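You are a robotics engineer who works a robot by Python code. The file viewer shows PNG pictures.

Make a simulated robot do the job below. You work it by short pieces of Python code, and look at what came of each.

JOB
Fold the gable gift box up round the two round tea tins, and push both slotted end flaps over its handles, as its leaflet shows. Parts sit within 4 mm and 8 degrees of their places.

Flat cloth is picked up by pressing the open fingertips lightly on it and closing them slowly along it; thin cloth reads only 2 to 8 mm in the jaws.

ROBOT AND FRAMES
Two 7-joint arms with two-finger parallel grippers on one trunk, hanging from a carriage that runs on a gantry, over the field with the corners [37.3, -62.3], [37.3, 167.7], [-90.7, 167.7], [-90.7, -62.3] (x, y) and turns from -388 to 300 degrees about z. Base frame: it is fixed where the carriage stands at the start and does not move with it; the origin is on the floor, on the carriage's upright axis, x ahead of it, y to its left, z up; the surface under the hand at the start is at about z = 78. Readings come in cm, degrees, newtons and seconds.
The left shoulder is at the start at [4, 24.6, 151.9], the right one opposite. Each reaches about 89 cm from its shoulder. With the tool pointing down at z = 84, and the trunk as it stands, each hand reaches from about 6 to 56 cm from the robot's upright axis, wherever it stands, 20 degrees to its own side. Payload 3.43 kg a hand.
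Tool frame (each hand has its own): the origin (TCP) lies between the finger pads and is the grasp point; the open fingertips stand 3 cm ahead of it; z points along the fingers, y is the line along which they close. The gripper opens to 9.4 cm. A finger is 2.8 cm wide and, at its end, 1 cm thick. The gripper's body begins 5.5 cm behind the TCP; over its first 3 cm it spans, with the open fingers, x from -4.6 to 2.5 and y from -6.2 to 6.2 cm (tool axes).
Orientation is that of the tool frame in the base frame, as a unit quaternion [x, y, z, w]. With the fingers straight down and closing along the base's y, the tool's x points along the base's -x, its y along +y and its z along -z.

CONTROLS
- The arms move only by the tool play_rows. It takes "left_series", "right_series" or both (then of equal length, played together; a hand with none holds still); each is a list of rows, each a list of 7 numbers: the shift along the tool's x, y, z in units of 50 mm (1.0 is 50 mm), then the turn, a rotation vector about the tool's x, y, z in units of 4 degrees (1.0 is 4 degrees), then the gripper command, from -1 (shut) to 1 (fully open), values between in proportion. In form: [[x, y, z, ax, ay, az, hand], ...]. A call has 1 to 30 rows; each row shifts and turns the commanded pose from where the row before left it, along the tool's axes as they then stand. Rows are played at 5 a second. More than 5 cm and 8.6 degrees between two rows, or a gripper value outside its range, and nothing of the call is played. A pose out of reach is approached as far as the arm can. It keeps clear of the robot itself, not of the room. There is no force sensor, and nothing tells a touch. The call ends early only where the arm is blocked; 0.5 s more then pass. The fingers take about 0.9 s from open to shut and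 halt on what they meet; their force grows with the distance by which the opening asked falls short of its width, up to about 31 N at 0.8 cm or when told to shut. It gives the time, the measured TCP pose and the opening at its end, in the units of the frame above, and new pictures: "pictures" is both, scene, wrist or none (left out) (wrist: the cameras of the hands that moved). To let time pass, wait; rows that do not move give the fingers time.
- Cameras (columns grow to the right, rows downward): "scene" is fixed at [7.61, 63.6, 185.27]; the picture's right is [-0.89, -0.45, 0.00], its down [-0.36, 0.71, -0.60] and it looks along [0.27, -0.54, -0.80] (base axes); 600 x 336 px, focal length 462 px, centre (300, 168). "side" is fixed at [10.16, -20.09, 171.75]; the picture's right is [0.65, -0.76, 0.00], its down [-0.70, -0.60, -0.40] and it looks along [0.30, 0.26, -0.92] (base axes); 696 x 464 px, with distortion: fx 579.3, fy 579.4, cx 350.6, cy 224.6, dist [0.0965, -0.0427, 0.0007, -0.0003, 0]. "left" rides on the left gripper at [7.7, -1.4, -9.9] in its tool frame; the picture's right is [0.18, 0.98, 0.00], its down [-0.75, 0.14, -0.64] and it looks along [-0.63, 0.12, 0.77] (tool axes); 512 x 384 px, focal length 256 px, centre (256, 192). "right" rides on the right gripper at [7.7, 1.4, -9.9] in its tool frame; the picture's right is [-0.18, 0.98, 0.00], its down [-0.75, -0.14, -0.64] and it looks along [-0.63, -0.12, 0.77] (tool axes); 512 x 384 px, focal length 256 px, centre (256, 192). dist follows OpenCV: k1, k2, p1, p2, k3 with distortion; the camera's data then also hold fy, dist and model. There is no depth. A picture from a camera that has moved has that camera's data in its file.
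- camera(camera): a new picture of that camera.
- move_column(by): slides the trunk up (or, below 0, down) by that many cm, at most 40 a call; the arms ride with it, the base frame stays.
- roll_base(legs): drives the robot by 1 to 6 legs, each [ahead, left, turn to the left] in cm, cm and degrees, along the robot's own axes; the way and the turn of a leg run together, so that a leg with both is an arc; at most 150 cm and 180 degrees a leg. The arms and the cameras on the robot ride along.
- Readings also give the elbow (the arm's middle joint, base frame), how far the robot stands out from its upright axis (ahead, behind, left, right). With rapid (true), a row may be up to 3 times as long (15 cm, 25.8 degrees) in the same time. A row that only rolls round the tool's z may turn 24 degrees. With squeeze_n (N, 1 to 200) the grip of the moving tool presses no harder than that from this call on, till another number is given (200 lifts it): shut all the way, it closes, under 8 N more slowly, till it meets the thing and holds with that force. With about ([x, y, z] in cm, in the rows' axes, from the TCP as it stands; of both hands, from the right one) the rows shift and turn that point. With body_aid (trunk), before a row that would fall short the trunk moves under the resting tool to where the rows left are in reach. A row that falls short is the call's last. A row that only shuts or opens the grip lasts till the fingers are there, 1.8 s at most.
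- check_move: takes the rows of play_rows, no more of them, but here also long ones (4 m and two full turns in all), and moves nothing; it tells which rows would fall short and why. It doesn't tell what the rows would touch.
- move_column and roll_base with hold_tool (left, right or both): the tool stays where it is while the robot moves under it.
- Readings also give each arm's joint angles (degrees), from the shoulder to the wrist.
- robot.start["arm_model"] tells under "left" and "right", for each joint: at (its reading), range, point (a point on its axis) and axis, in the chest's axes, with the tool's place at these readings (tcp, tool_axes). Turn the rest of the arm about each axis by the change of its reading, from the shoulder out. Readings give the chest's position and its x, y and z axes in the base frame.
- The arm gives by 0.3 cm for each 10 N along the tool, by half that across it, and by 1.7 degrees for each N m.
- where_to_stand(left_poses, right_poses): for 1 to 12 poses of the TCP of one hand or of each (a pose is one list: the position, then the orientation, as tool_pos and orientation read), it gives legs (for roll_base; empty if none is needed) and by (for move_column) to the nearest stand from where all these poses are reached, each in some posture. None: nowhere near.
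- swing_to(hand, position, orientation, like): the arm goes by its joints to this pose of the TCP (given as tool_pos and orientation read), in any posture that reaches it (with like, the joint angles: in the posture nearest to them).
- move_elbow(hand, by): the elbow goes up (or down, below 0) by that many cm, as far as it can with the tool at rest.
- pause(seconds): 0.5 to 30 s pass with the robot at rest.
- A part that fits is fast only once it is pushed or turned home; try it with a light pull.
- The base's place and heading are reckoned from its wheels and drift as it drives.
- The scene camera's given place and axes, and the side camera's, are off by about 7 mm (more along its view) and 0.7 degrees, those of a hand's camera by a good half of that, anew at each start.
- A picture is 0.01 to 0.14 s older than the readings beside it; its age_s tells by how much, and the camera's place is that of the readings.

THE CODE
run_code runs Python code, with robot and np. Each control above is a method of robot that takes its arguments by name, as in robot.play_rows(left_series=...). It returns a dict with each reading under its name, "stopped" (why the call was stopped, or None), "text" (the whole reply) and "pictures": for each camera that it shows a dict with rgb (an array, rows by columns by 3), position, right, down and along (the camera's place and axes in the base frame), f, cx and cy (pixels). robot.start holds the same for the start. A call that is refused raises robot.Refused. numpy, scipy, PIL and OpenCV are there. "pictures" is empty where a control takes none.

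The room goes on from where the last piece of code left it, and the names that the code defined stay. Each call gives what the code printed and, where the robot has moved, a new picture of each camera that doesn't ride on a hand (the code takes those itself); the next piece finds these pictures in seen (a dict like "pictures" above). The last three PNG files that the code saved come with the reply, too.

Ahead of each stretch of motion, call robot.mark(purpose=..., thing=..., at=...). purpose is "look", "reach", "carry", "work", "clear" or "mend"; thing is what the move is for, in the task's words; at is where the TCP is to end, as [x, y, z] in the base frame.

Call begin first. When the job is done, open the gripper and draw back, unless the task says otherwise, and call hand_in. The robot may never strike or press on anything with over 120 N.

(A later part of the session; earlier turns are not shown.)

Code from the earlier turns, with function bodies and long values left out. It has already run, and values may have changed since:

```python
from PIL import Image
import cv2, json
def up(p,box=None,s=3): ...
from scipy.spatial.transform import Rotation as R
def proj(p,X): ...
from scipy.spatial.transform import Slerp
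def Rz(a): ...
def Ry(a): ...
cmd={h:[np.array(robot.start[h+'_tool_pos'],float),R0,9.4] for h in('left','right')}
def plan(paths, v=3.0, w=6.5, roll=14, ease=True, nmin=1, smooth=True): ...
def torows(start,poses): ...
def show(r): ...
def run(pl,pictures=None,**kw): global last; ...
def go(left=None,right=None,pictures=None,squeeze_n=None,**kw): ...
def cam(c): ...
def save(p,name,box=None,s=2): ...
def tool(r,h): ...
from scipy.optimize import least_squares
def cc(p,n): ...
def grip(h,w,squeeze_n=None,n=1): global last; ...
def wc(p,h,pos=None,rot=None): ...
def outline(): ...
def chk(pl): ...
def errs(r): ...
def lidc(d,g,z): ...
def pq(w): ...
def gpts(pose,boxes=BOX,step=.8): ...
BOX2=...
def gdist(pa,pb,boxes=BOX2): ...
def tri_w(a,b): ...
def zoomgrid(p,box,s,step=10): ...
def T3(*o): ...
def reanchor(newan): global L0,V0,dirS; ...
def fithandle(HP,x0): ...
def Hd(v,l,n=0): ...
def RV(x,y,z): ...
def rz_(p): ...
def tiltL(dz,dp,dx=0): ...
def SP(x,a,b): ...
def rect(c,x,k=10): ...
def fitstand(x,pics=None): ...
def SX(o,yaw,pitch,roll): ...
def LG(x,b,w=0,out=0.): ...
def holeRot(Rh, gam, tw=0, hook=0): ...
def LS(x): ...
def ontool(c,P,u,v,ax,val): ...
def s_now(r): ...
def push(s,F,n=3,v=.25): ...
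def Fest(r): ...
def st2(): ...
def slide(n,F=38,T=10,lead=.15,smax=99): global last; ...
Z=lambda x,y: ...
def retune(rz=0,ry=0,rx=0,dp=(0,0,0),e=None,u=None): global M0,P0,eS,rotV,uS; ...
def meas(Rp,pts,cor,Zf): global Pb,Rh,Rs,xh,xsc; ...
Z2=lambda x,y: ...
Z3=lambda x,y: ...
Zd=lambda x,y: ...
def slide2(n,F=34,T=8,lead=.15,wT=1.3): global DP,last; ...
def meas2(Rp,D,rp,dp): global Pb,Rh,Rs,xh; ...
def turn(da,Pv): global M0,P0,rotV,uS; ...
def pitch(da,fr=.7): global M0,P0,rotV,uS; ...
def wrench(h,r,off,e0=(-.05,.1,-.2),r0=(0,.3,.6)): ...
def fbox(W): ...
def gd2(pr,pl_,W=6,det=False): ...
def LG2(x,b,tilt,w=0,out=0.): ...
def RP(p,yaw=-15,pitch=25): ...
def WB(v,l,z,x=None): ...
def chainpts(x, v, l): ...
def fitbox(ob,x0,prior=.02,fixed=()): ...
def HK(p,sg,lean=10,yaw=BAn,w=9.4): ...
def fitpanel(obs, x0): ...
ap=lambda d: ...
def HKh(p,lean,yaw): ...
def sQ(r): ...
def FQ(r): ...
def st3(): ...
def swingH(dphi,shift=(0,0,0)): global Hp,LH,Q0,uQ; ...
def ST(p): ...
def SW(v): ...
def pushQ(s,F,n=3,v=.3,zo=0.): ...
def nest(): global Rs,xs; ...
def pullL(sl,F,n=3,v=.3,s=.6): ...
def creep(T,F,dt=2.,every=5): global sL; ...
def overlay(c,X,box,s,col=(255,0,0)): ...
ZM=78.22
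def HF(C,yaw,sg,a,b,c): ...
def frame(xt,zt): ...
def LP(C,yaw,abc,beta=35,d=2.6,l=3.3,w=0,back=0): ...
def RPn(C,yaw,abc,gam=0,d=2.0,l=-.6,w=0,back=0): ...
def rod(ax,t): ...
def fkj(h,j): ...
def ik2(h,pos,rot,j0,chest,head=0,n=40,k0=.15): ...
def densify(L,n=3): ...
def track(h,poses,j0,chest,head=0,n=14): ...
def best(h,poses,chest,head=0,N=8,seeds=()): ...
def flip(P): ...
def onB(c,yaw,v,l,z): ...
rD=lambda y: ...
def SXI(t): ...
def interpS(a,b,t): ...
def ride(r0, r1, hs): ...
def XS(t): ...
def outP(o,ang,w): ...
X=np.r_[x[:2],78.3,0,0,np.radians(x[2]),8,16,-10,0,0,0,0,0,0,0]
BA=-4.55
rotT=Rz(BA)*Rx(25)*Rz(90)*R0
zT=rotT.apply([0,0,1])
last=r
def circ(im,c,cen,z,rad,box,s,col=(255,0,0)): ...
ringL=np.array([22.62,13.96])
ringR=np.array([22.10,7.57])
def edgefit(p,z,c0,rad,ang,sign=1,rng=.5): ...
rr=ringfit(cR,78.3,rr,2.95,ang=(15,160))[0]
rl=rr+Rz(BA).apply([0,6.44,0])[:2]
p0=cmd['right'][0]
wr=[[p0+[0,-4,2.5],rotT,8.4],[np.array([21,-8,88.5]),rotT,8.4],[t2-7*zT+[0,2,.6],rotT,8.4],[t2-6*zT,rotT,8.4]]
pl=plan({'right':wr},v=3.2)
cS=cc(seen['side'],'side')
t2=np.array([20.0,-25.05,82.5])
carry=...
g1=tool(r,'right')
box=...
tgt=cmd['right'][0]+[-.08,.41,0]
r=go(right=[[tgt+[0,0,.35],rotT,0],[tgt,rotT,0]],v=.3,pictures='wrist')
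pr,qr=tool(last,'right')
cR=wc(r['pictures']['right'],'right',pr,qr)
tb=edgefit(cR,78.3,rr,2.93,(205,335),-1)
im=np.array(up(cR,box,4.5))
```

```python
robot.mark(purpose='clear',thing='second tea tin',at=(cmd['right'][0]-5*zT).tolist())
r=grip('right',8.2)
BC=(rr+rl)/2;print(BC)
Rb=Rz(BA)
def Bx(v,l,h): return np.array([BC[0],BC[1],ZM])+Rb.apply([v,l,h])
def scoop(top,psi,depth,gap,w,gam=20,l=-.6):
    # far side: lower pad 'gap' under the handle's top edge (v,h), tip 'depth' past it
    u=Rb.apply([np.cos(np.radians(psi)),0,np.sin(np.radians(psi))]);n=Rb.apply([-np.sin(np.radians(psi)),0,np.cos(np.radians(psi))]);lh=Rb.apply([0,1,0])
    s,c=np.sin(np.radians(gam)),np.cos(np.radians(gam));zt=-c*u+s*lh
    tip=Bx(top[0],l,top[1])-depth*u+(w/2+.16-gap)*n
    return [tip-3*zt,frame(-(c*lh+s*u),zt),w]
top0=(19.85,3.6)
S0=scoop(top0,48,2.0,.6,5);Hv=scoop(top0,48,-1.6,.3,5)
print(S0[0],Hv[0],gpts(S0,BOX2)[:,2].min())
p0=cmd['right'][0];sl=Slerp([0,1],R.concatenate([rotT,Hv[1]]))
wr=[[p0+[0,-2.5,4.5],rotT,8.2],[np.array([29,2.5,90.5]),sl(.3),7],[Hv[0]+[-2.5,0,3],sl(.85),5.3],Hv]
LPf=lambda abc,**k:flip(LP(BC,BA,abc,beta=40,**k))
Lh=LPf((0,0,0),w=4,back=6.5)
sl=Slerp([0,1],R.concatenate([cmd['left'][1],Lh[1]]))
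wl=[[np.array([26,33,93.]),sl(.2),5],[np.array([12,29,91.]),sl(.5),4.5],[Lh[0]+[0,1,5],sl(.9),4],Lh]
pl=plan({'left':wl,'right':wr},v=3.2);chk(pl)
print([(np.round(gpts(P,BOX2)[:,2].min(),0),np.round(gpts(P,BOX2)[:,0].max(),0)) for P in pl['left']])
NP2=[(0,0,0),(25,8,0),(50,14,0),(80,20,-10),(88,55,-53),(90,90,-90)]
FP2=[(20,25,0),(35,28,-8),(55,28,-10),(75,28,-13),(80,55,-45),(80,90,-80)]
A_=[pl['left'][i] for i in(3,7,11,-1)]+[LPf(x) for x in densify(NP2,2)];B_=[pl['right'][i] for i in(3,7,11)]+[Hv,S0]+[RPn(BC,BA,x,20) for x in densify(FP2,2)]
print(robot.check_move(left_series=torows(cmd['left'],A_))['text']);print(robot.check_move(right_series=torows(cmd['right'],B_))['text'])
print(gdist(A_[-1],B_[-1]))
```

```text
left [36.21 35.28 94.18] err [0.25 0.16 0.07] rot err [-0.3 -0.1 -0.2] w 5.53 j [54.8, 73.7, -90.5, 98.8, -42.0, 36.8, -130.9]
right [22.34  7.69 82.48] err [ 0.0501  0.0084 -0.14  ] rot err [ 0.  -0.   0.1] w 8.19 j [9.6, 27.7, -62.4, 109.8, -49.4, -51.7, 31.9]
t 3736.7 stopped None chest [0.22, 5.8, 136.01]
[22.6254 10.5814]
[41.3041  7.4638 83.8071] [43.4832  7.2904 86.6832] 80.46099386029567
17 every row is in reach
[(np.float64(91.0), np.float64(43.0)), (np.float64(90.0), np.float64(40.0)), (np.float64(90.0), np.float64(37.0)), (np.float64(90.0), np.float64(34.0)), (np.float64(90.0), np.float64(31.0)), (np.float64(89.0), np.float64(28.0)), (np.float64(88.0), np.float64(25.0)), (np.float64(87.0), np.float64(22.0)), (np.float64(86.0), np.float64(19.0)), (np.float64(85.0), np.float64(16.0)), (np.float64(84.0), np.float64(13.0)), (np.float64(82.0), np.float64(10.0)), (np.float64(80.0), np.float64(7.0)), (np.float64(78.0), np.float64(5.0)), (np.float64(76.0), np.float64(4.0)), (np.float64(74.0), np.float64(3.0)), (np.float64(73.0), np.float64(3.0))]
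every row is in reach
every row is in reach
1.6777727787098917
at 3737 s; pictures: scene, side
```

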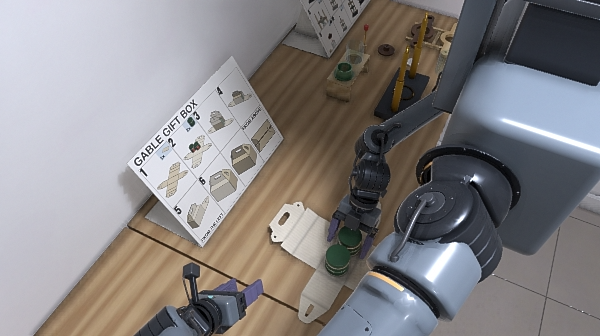

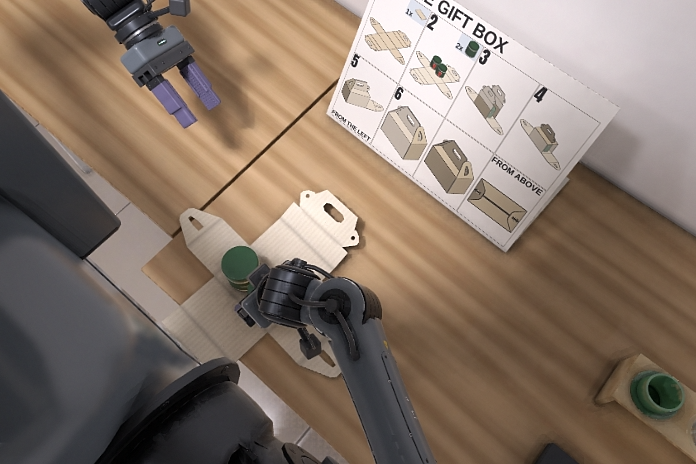

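```python
print(BOX2)
def GB(w):
    a=w/2+.16
    return [[(-1.4,1.4),(a,a+1.0),(.5,3)],[(-1.4,1.4),(-a-1.0,-a),(.5,3)],[(-1.4,1.4),(a,a+1.6),(-5.5,.5)],[(-1.4,1.4),(-a-1.6,-a),(-5.5,.5)]]+[b for b in BOX2 if b[2][1]<0]
def dpts(P,W):
    Y=P[1].inv().apply(W-P[0]);return min(np.linalg.norm(np.maximum(0,np.maximum(np.array(b)[:,0]-Y,Y-np.array(b)[:,1])),axis=1).min() for b in GB(P[2]))
from matplotlib.path import Path as MPath
```

```text
[((-1.5, 1.5), (-1.3, 1.3), (1, 3)), ((-1.8, 1.8), (-2.2, 2.2), (-5.5, 1)), ((-2.2, 2.5), (-5.6, 5.6), (-7.3, -5.5)), ((-2.5, 2.5), (-3.9, 3.9), (-11, -7)), ((-4.6, -2), (-1.9, 1.9), (-11.5, -7)), ((-3.7, 3.7), (-3.7, 3.7), (-22, -11)), ((2.5, 9.5), (-3, 3), (-13, -8.3))]
Traceback (most recent call last):
  File "code263", line 7, in <module>
    from matplotlib.path import Path as MPath
ModuleNotFoundError: No module named 'matplotlib'
at 3737 s; pictures: none, as the robot has not moved
```

```python
O_,H_=outline()
G_=[]
for poly in O_:
    cnt=np.array(poly,np.float32)
    for v in np.arange(-20.3,20.4,.4):
        for l in np.arange(-19.7,19.8,.4):
            if cv2.pointPolygonTest(cnt,(float(v),float(l)),False)>=0: G_.append((v,l))
    for a,b in zip(poly[:-1],poly[1:]):
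        for t in np.linspace(0,1,max(2,int(np.linalg.norm(np.subtract(a,b))/.25))): G_.append(tuple(np.array(a)*(1-t)+np.array(b)*t))
G_=np.array(G_);print(len(G_))
def cardpts(X,sel=None):
    G=G_ if sel is None else G_[sel(G_[:,0],G_[:,1])];out=np.zeros((len(G),3));out[:,:2]=G
    for ax,ed,an2 in((0,[3.87,11.1,14.75,99],(X[6:9],X[9:12])),(1,[6.78,14.1,99],(X[12:14],X[14:16]))):
        for sg,an in zip((1,-1),an2):
            k=(sg*G[:,ax]>ed[0]+.001)&((np.abs(G[:,0])<=3.871) if ax else True);d=sg*G[k,ax];r=np.full(len(d),ed[0]);h=np.zeros(len(d));a=0
            for i,t in enumerate(an):
                a+=np.radians(t);L_=np.clip(d-ed[i],0,ed[i+1]-ed[i]);r=r+L_*np.cos(a);h=h+L_*np.sin(a)
            out[k,ax]=sg*r;out[k,2]=h
    return X[:3]+R.from_rotvec(X[3:6]).apply(out)
def tinpts():
    a=np.linspace(0,2*np.pi,30);return np.array([Bx(rad*np.cos(t),g*3.23+rad*np.sin(t),h) for g in(1,-1) for t in a for rad,h in((2.95,5.75),(1.5,5.75),(2.95,4),(2.95,2))])
X=np.r_[BC,ZM,0,0,np.radians(BA),8,16,-10,0,0,0,0,0,0,0]
W=np.r_[cardpts(X),tinpts()]
print('R',[round(dpts(P,W),1) for P in pl['right']],'S0',dpts(S0,W),gpts(S0,GB(5))[:,2].min());print('L',[round(dpts(P,W),1) for P in pl['left']])
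print('L table',[round(float(np.linalg.norm(np.maximum(0,np.c_[11.85-gpts(P,GB(4))[:,0],gpts(P,GB(4))[:,2]-78.15]),axis=1).min()),1) for P in pl['left']+[LPf((0,0,0),w=4)]])
```

```text
4321
R [np.float64(1.2), np.float64(1.3), np.float64(1.3), np.float64(1.5), np.float64(1.9), np.float64(2.6), np.float64(3.4), np.float64(4.2), np.float64(4.8), np.float64(5.4), np.float64(4.9), np.float64(4.2), np.float64(3.5), np.float64(2.9), np.float64(2.2), np.float64(1.3), np.float64(1.1)] S0 0.8031607035403361 78.90726267926092
L [np.float64(15.5), np.float64(13.9), np.float64(12.0), np.float64(10.6), np.float64(10.0), np.float64(9.7), np.float64(10.0), np.float64(10.6), np.float64(11.3), np.float64(10.5), np.float64(8.7), np.float64(7.3), np.float64(6.5), np.float64(5.4), np.float64(4.3), np.float64(4.1), np.float64(4.4)]
L table [11.7, 11.4, 11.0, 10.6, 10.3, 10.0, 9.6, 9.0, 8.1, 8.1, 8.1, 8.5, 8.9, 8.4, 8.1, 8.5, 8.8, 5.1]
at 3737 s; pictures: none, as the robot has not moved
```

```python
robot.mark(purpose='reach',thing='box handles',at=S0[0].tolist())
r=run(pl,'wrist')
def cams():
    o={'side':cc(cam('side'),'side'),'scene':cc(cam('scene'),'scene')}
    for h in('left','right'): o[h]=wc(cam(h),h,*tool(last,h))
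    return o
K=cams()
print('tins',lidc(K['side'],ringL,83.95),lidc(K['side'],ringR,83.95))
Image.fromarray(overlay(K['left'],X,None,2.2)).save('a.png');Image.fromarray(overlay(K['right'],X,None,2.2)).save('b.png')
```

```text
left [ 0.29 23.1  78.16] err [ 0.2081  0.1137 -0.06  ] rot err [-0.1 -0.  -0. ] w 4.09 j [-28.2, 35.4, -75.7, 61.1, 61.8, 64.9, -51.5]
right [43.53  7.32 86.62] err [ 0.0468  0.0296 -0.0632] rot err [ 0.2 -0.1  0. ] w 5.09 j [67.3, -10.6, -123.5, 25.5, -70.3, 58.6, 50.1]
t 3740.8 stopped None chest [0.27, 5.89, 135.85]
tins [22.6349 14.0135  2.9789] [22.1372  7.6182  2.9887]
at 3741 s; pictures: scene, side, a.png, b.png
```

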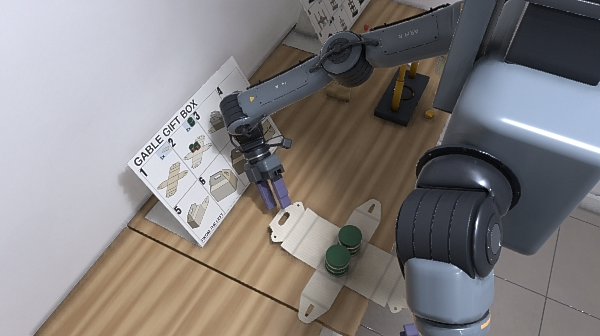

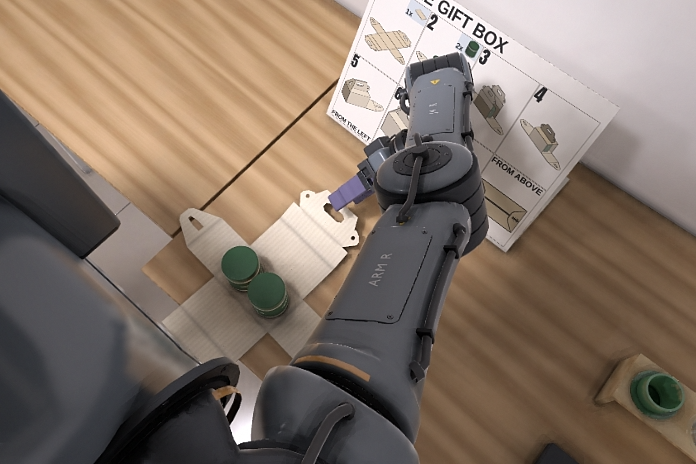

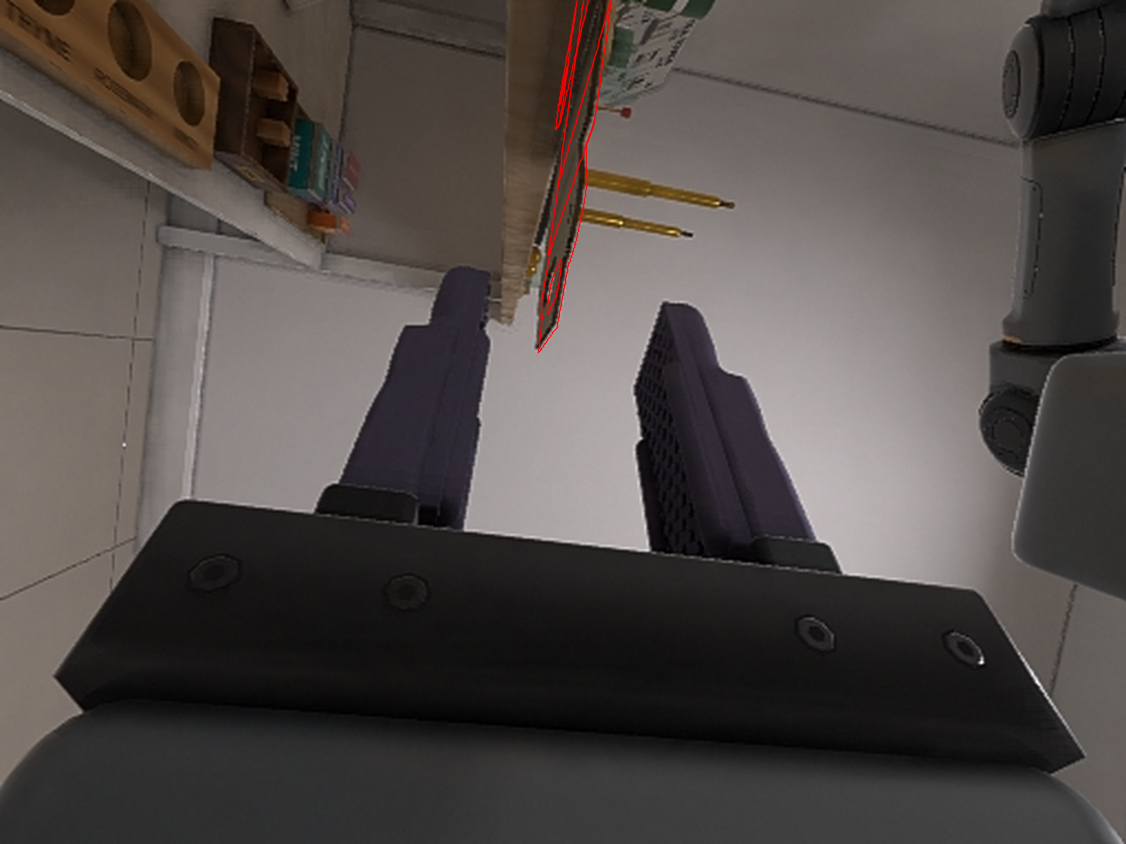

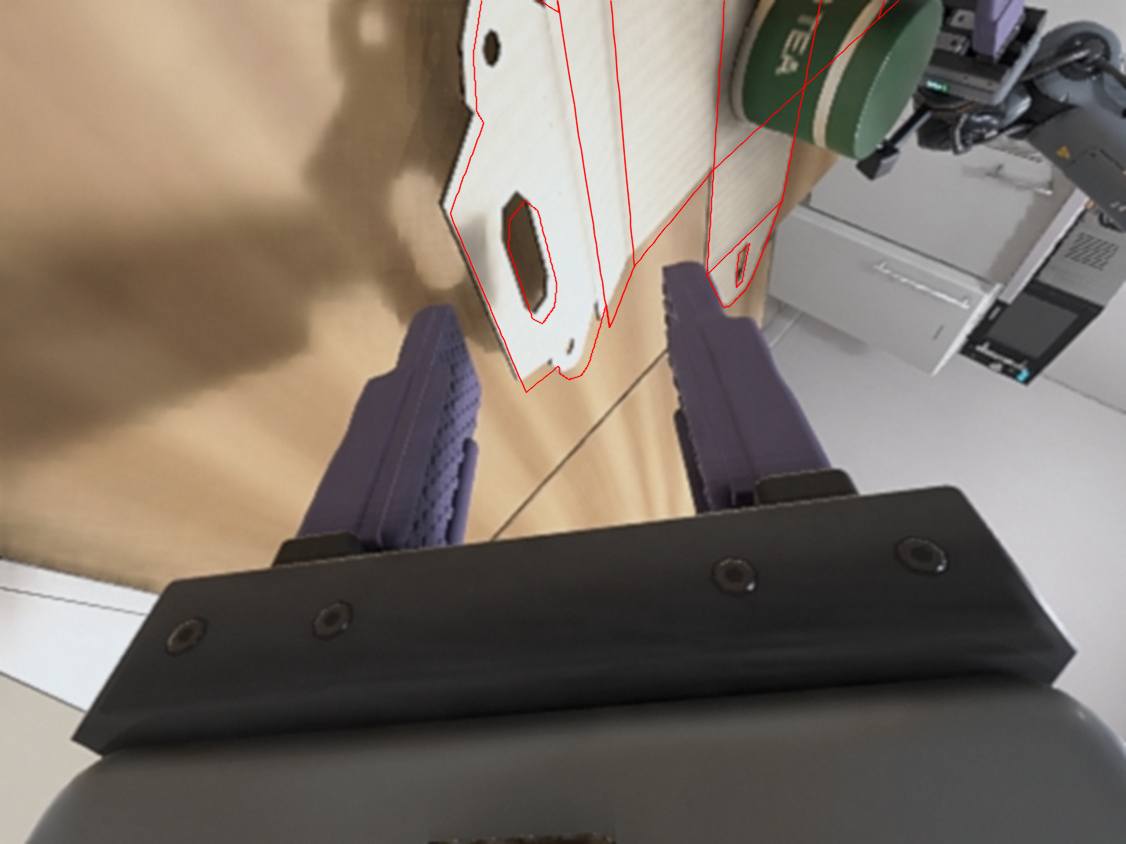

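```python
ob=[(K['right'],v,l,u/2.2,w/2.2) for v,l,u,w in[(17.2,-5.6,491,47),(18.4,-4.82,473,113),(20.35,-3.85,446,207),(20.35,3.85,517,378),(17.2,5.6,571,346),(3.87,6.78,709,168),(3.87,14.1,707,268)]]
def fitpar(ob,X0,idx,pw):
    def f(d):
        X_=X0.copy();X_[idx]+=d;return np.r_[np.concatenate([proj(c,chainpts(X_,v,l))-[u,w] for c,v,l,u,w in ob]),d*pw]
    s=least_squares(f,np.zeros(len(idx)),loss='soft_l1');X_=X0.copy();X_[idx]+=s.x;print('d',s.x.round(3),'res',s.fun[:2*len(ob)].round(1));return X_
X1=fitpar(ob,X,[0,1,5,6,7,8],np.array([3,3,100,.1,.1,.1]))
def Bv(p): return Rb.inv().apply(np.array(p)-[BC[0],BC[1],ZM])
print([Bv(chainpts(X1,v,0)).round(2) for v in(11.1,14.75,20.35)])
print('left tip',Bv(tool(last,'left')[0]+9.5*tool(last,'left')[1].apply([0,0,1])))
```

```text
d [-0.053 -0.091  0.002 -5.553  8.184 -0.366] res [-0.1  0.6  0.4 -0.  -1.3 -1.8  1.8  2.6 -0.3 -0.   2.3 -0.6  0.1  2.2]
[array([11.05, -0.08,  0.31]), array([14.31, -0.07,  1.94]), array([19.69, -0.06,  3.51])]
left tip [-17.1568   3.4255  -0.0472]
at 3741 s; pictures: none, as the robot has not moved
```

```python
top0=(19.7,3.45)
S0=scoop(top0,48,2.0,.6,5);L0=LPf((0,0,0),w=4)
eL,eR=errs(last)
robot.mark(purpose='reach',thing='box handles',at=S0[0].tolist())
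r=go(left=[[L0[0]-eL*[.7,.7,0],L0[1],4]],right=[S0],v=1.5)
r=grip('left',0,squeeze_n=12)
K=cams()
Image.fromarray(overlay(K['left'],X1,None,2.2)).save('a.png');save(K['right'],'b.png',None,2.2)
```

```text
left [ 3.85 17.71 78.21] err [ 0.1438  0.0983 -0.01  ] rot err [-0.2 -0.2  0. ] w 4.09 j [-20.9, 35.4, -84.3, 68.1, 57.6, 54.8, -58.1]
right [41.23  7.47 83.75] err [ 0.0754 -0.0057  0.0929] rot err [0.1 0.  0. ] w 5.09 j [64.8, -6.9, -118.7, 32.3, -66.3, 50.8, 53.8]
t 3742.2 stopped None chest [0.18, 5.86, 135.85]
left [ 3.83 17.7  78.19] err [ 0.1238  0.0883 -0.03  ] rot err [-0.  -0.2 -0. ] w 0.2 j [-20.8, 35.4, -84.4, 68.1, 57.6, 54.6, -58.2]
right [41.2   7.48 83.74] err [0.0454 0.0043 0.0829] rot err [0.1 0.  0. ] w 5.09 j [64.8, -6.9, -118.6, 32.3, -66.3, 50.8, 53.8]
t 3745.3 stopped None chest [0.17, 5.86, 135.85]
at 3745 s; pictures: scene, side, a.png, b.png
```

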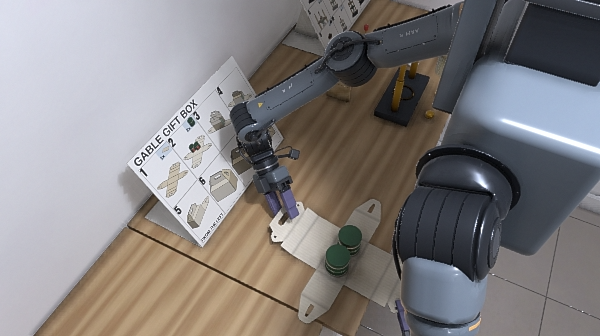

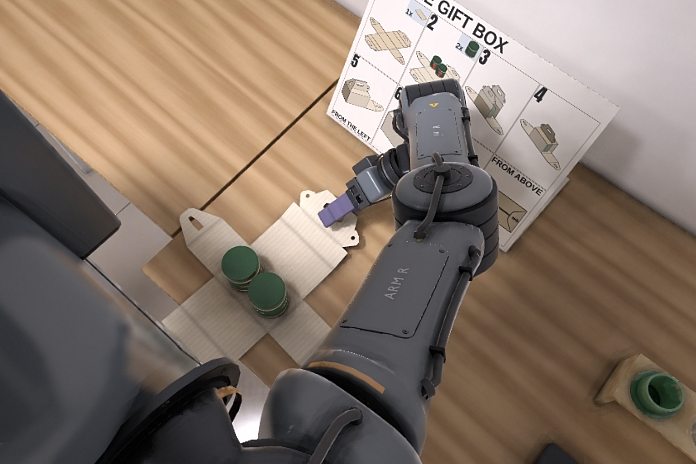

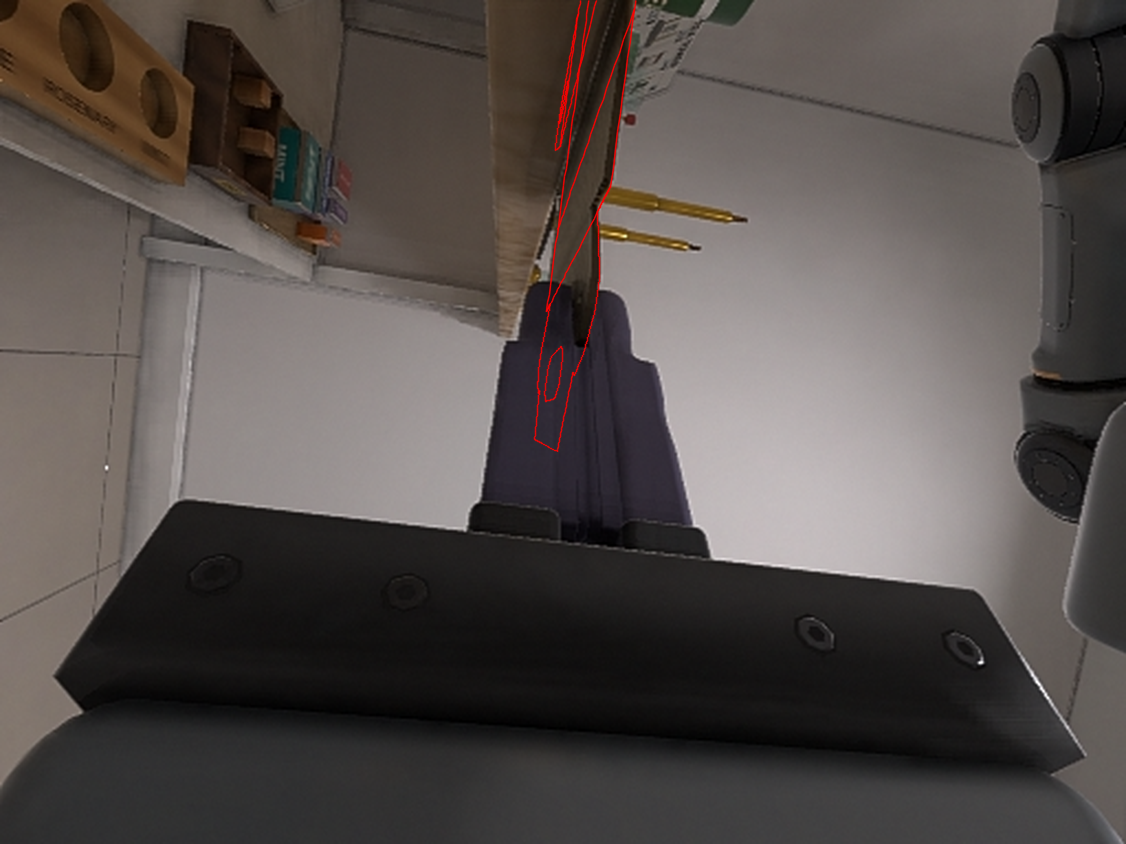

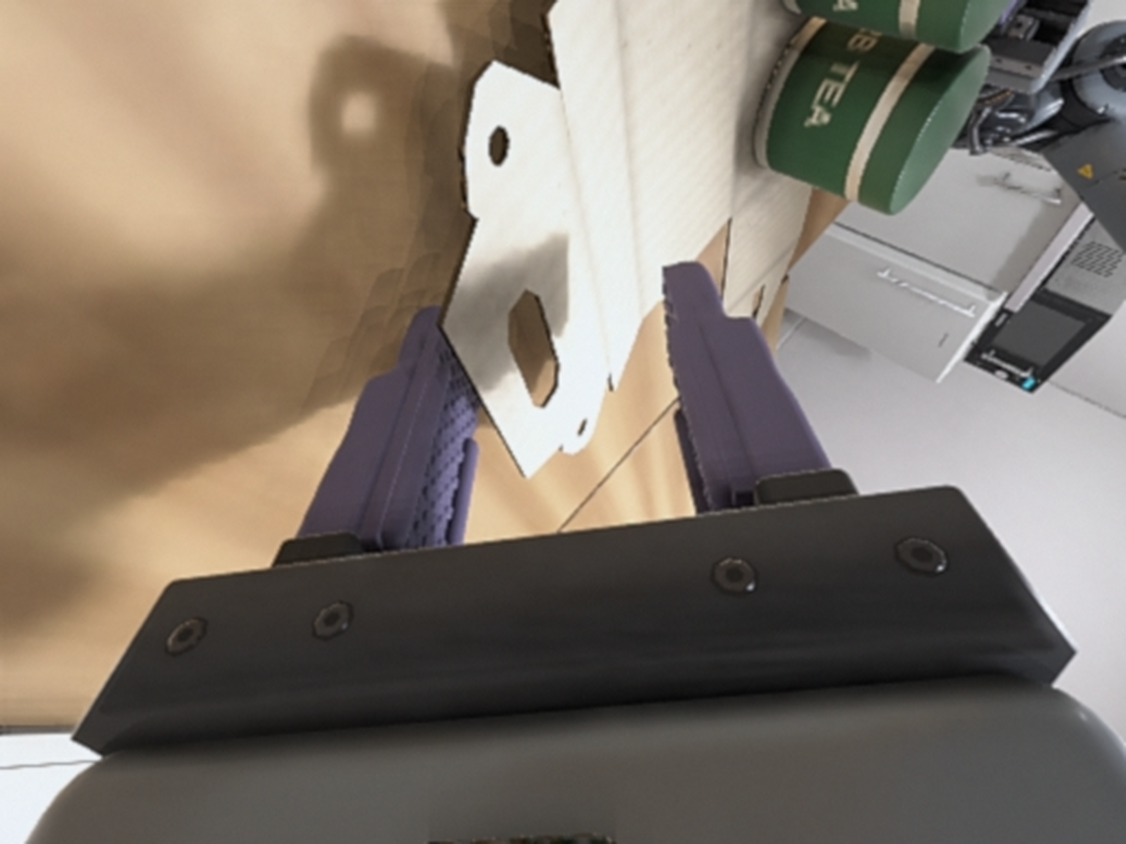

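```python
dL=cmd['left'][0]-L0[0];print(dL)
def LQ(abc,**k): P=LPf(abc,**k);P[0]=P[0]+dL;return P
def RQ(abc,**k):
    k={'gam':20,'d':2.2,**k};return RPn(BC,BA,abc,**k)
robot.mark(purpose='work',thing='long walls of the box',at=RQ((16,24,8))[0].tolist())
P1=RQ((16,24,8),w=.8)
mid=[(S0[0]+P1[0])/2,P1[1],2.2]
r=go(left=[LQ((6,2,0)),LQ((13,4,0))],right=[mid,P1],v=.45,w=2)
K=cams()
X=np.r_[BC,ZM,0,0,np.radians(BA),16,24,8,13,4,0,0,0,0,0]
Image.fromarray(overlay(K['side'],X,(130,160,410,400),4)).save('a.png');Image.fromarray(overlay(K['right'],X,None,2.2)).save('b.png')
```

```text
[-0.1457 -0.0796  0.    ]
left [ 4.29 17.81 82.14] err [ 0.0428  0.2414 -0.0975] rot err [-0.2 -0.1  0.1] w 0.2 j [-15.5, 49.1, -94.1, 92.5, 49.3, 34.7, -58.6]
right [39.34  7.67 86.42] err [-0.0773  0.0561  0.1311] rot err [-0.1 -0.1  0.1] w 0.72 j [65.4, 2.4, -105.3, 48.9, -70.3, 36.6, 57.6]
t 3748.0 stopped None chest [0.23, 5.88, 135.88]
at 3748 s; pictures: scene, side, a.png, b.png
```

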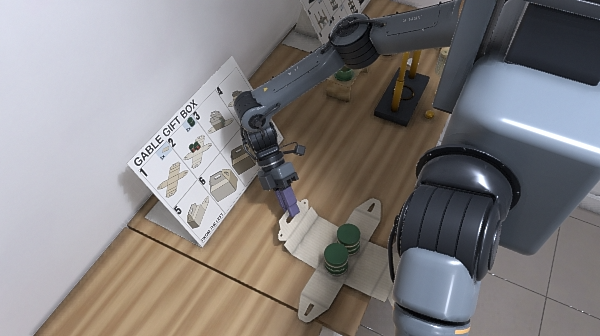

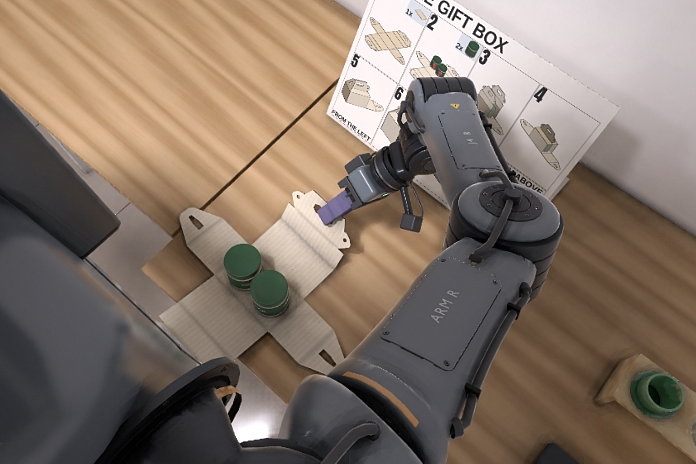

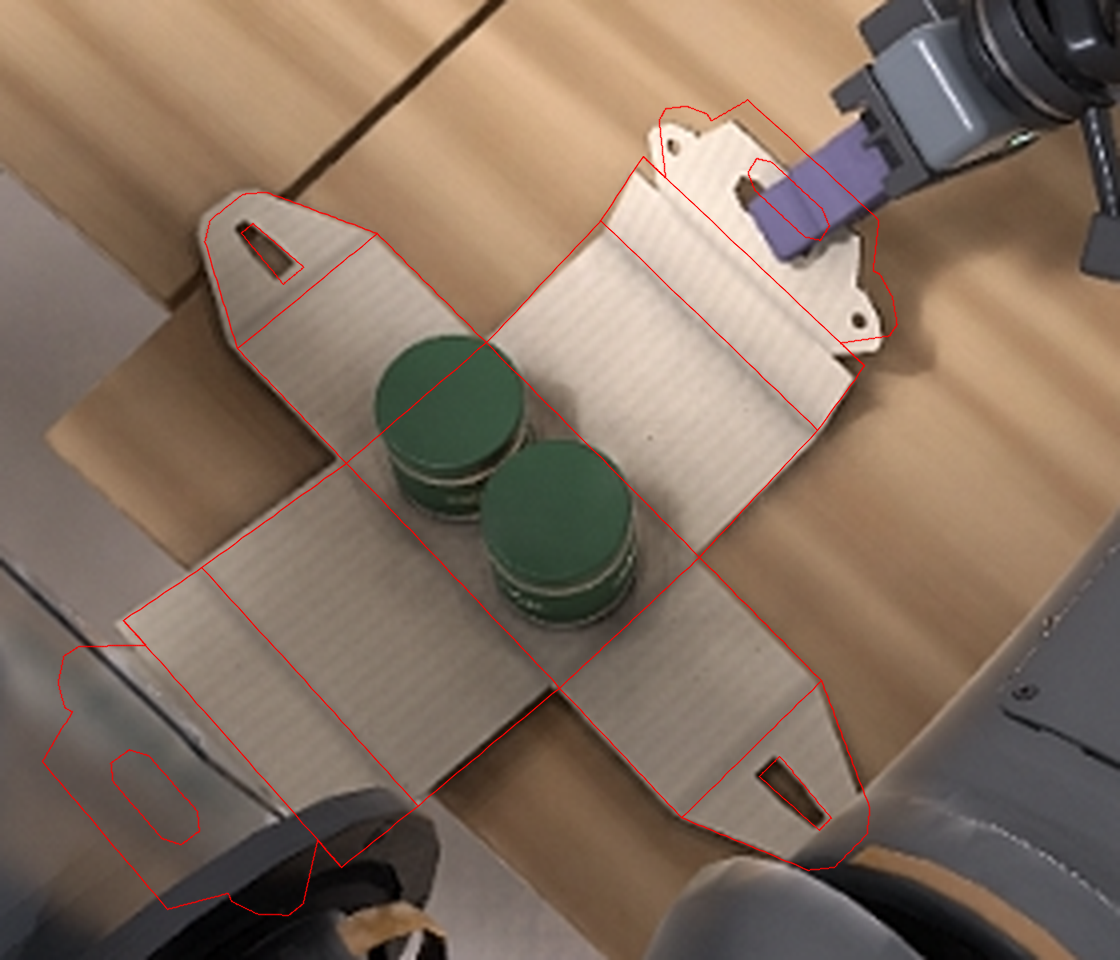

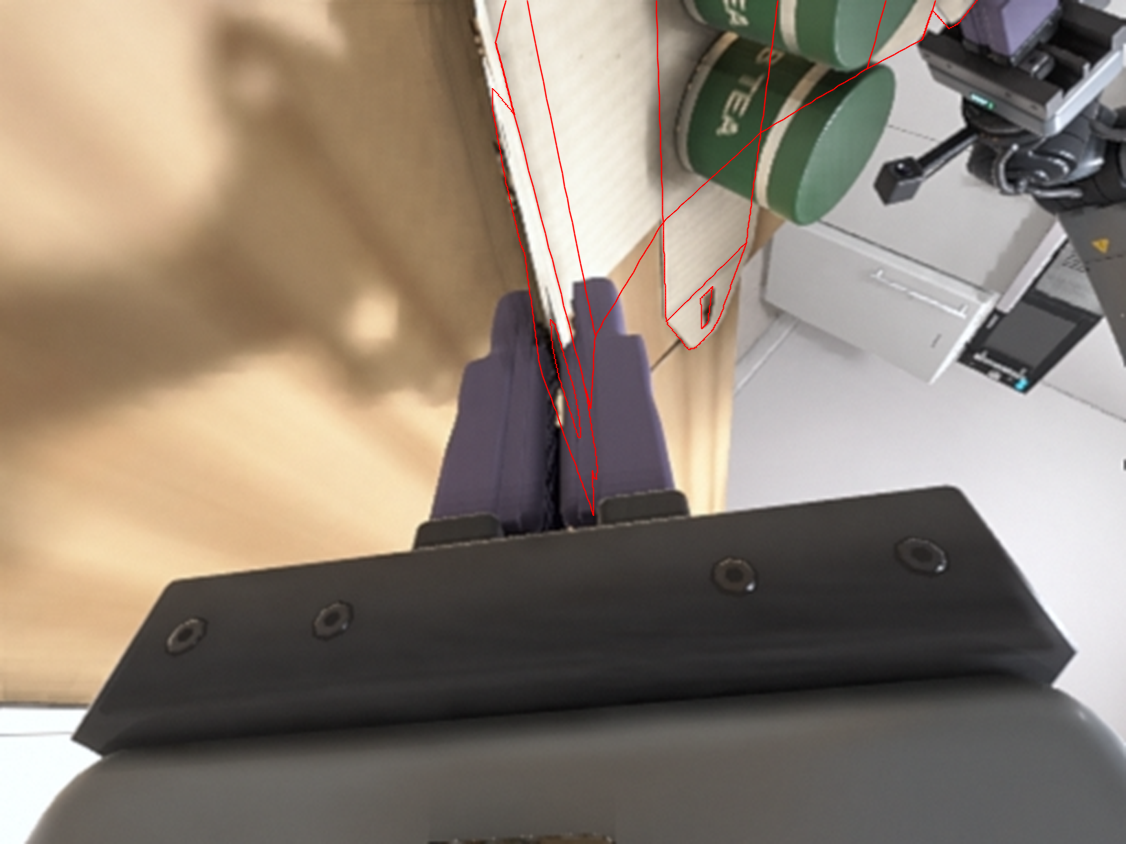

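```python
OFF=np.array([.27,-.22,0])
def cams(names=('side','scene','left','right')):
    o={}
    for n in names:
        if n in('side','scene'): o[n]=cc(cam(n),n);o[n]['position']=np.array(o[n]['position'])+OFF
        else: o[n]=wc(cam(n),n,*tool(last,n))
    return o
K=cams()
ob=[(K['side'],v,l,130+u/4,160+w/4) for v,l,u,w in[(-3.87,6.78,336,461),(-3.87,-6.78,551,687),(3.87,-6.78,697,555),(3.87,14.1,373,231),(-3.87,14.1,231,346),(3.87,-14.1,819,680),(-3.87,-14.1,678,817),(11.1,-6.78,815,433),(11.1,6.78,600,226),(14.75,6.78,634,166),(14.75,-6.78,855,380),(17.2,5.6,672,147),(17.2,-5.6,858,320),(20.35,3.85,736,121),(-14.75,6.78,116,624)]]
X1=fitpar(ob,X,[0,1,2,3,4,5,6,7,8,9],np.array([1,1,1,30,30,30,.05,.05,.05,.05]))
print(X1.round(2))
Image.fromarray(overlay(K['scene'],X1,(260,185,410,336),7)).save('a.png');Image.fromarray(overlay(K['left'],X1,None,2.2)).save('b.png')
```

```text
d [  0.152  -0.016  -0.031   0.021   0.01    0.003 -10.095  23.272  -6.967  -2.434] res [ 0.9 -0.   0.9  0.  -0.8  0.4 -0.8 -0.1 -0.4 -0.1 -0.7  0.2 -0.3  0.   0.5  0.8  0.5  0.5 -0.1  0.5 -0.2 -0.4  0.4 -0.6  0.3 -0.1 -1.2 -1.1  0.5
 -0.1]
[22.78 10.57 78.19  0.02  0.01 -0.08  5.9  47.27  1.03 10.57  4.    0.    0.    0.    0.    0.  ]
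at 3748 s; pictures: a.png, b.png
```

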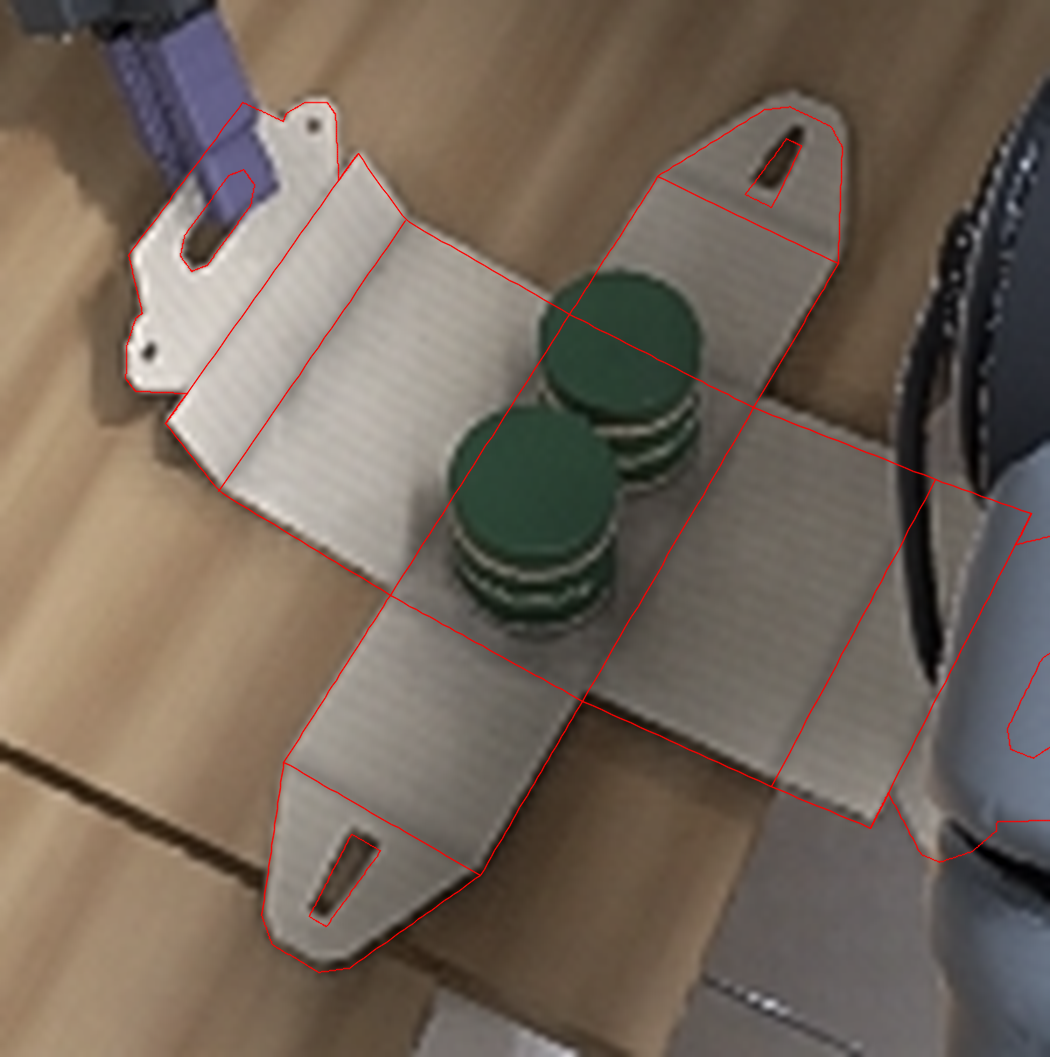

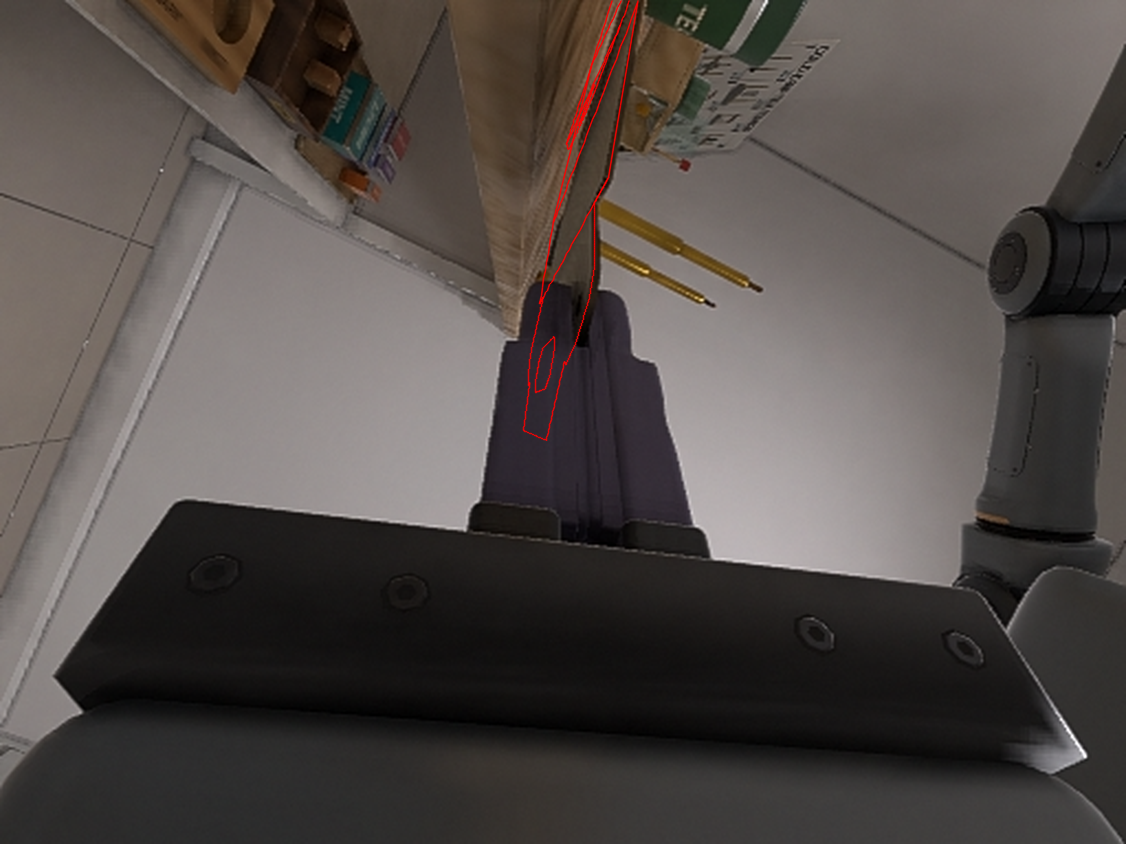

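```python
r=robot.play_rows(left_series=[[0,0,0,0,0,0,-1]],right_series=[[0,0,0,0,0,0,-1]],squeeze_n=25);last=r;cmd['right'][2]=0;show(r)
K=cams()
Image.fromarray(zoomgrid(K['side'],(270,175,370,275),9)).save('a.png');Image.fromarray(zoomgrid(K['scene'],(265,190,335,260),12)).save('b.png');save(K['right'],'c.png',(150,0,410,200),4)
```

```text
left [ 4.27 17.82 82.13] err [ 0.0228  0.2514 -0.1075] rot err [-0.1 -0.3  0.1] w 0.18 j [-15.6, 49.1, -94.1, 92.5, 49.3, 34.7, -58.6]
right [39.38  7.7  86.45] err [-0.0373  0.0861  0.1611] rot err [-0.1 -0.1  0.1] w 0.45 j [65.5, 2.3, -105.3, 48.9, -70.3, 36.5, 57.7]
t 3748.9 stopped None chest [0.24, 5.86, 135.88]
at 3749 s; pictures: scene, side, a.png, b.png, c.png
```

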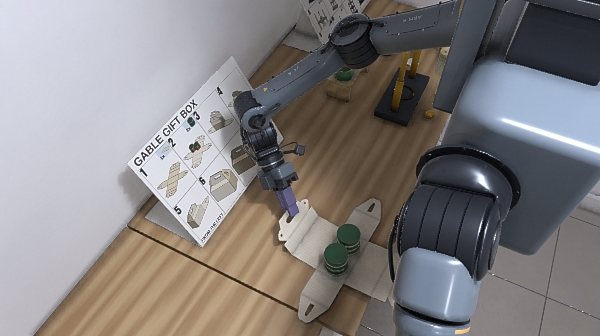

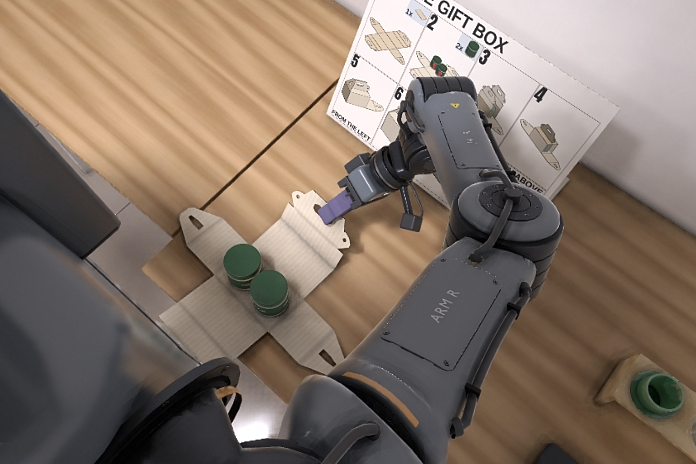

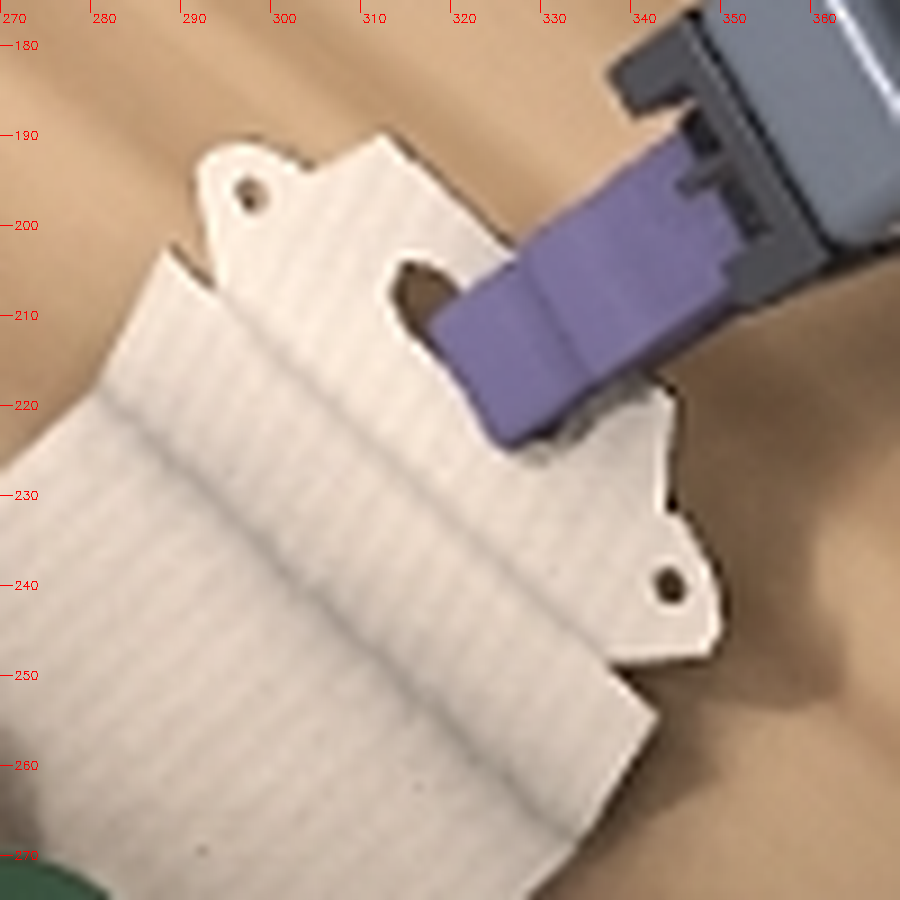

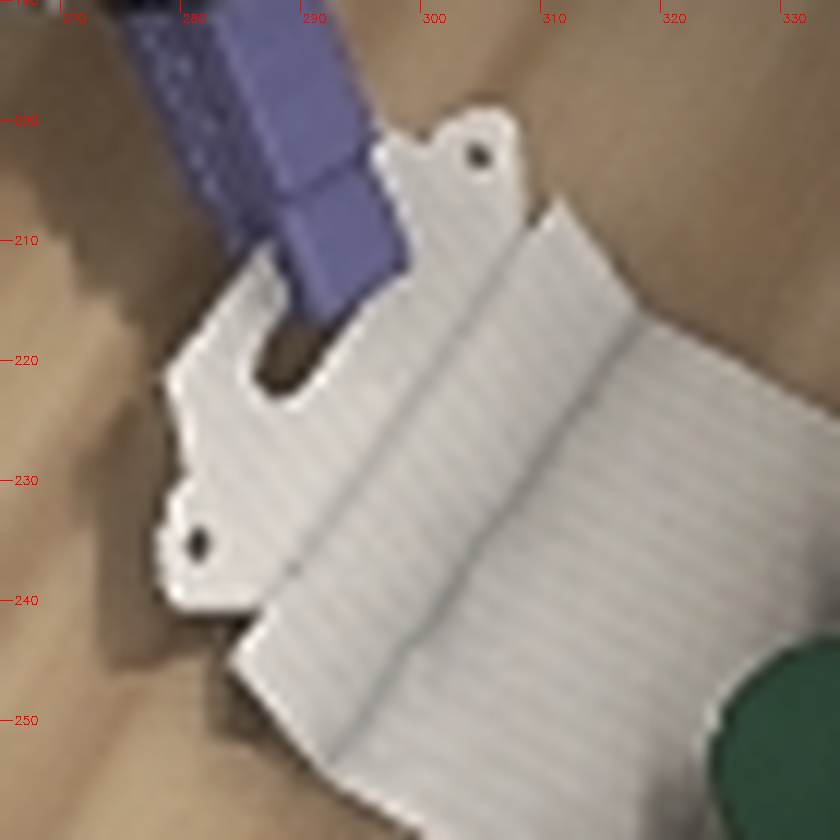

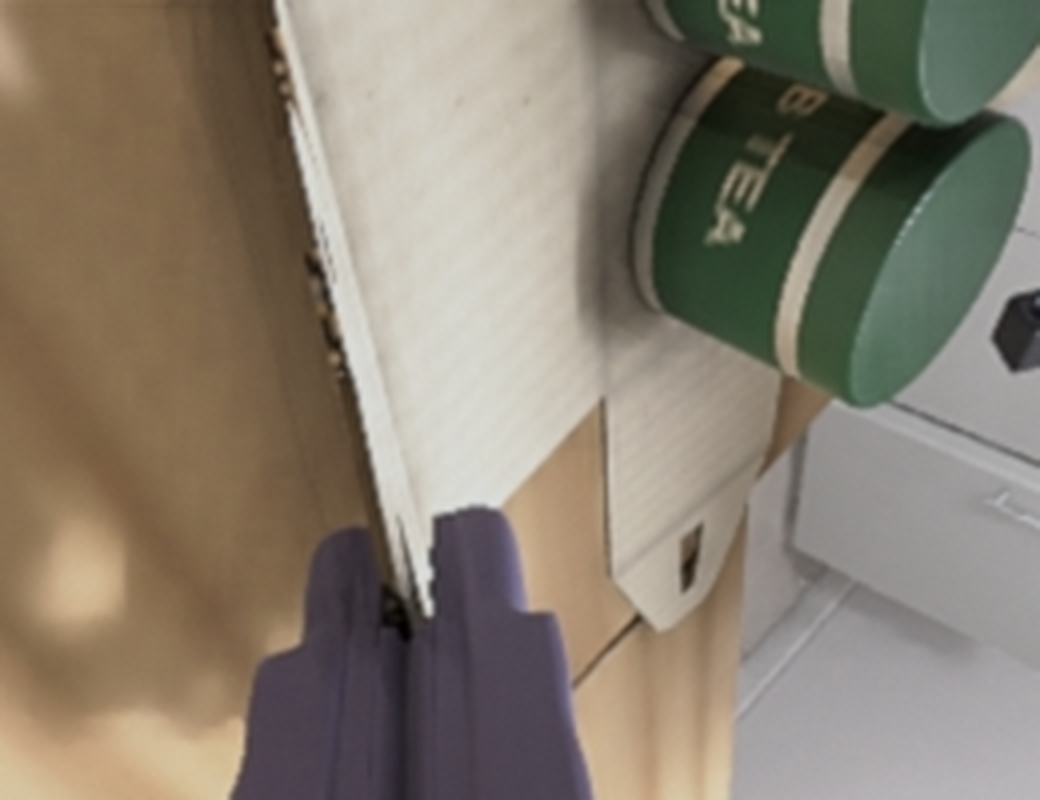

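```python
obH=[(K['side'],d,l,270+u/9,175+w/9) for d,l,u,w in[(2.45,5.6,251,193),(2.45,-5.6,670,585),(5.6,3.85,385,133),(5.6,-3.85,678,398),(0,5.35,215,292),(0,-5.35,610,663)]]+[(K['scene'],d,l,265+u/12,190+w/12) for d,l,u,w in[(2.45,-5.6,479,156),(2.45,5.6,198,545),(5.6,3.85,163,376),(0,-5.35,527,228),(0,5.35,260,610)]]
def fitH(obH,x0):
    def pt(x,d,l): return x[:3]+R.from_rotvec(x[3:]).apply([d,l,0])
    s=least_squares(lambda x:np.concatenate([proj(c,pt(x,d,l))-[u,w] for c,d,l,u,w in obH]),x0,loss='soft_l1');print('res',s.fun.round(1));return s.x
x=fitH(obH,np.r_[Bx(13.3,0,4),(Rb*Ry(-48)).as_rotvec()])
print('handle base',Bv(x[:3]).round(2),'ypr',(Rb.inv()*R.from_rotvec(x[3:])).as_euler('YXZ',degrees=True).round(1))
p,q=tool(last,'right');print('tip in handle frame (d,l,n)',R.from_rotvec(x[3:]).inv().apply(p+q.apply([0,0,3])-x[:3]).round(2))
r=robot.pause(seconds=.5);last=r;print(r['right_gripper_width'],r['left_gripper_width'])
```

```text
res [ 0.4 -0.   0.2 -0.2 -0.4 -0.6 -0.2  0.1  0.2  0.3 -0.2  0.3 -0.3 -0.2 -0.  -0.3  0.  -0.1 -0.1  1.   0.4 -0. ]
handle base [13.36 -0.14  3.68] ypr [-53.8   0.1   0. ]
tip in handle frame (d,l,n) [ 2.97 -0.38  0.09]
0.45 0.18
at 3749 s; pictures: scene, side
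```

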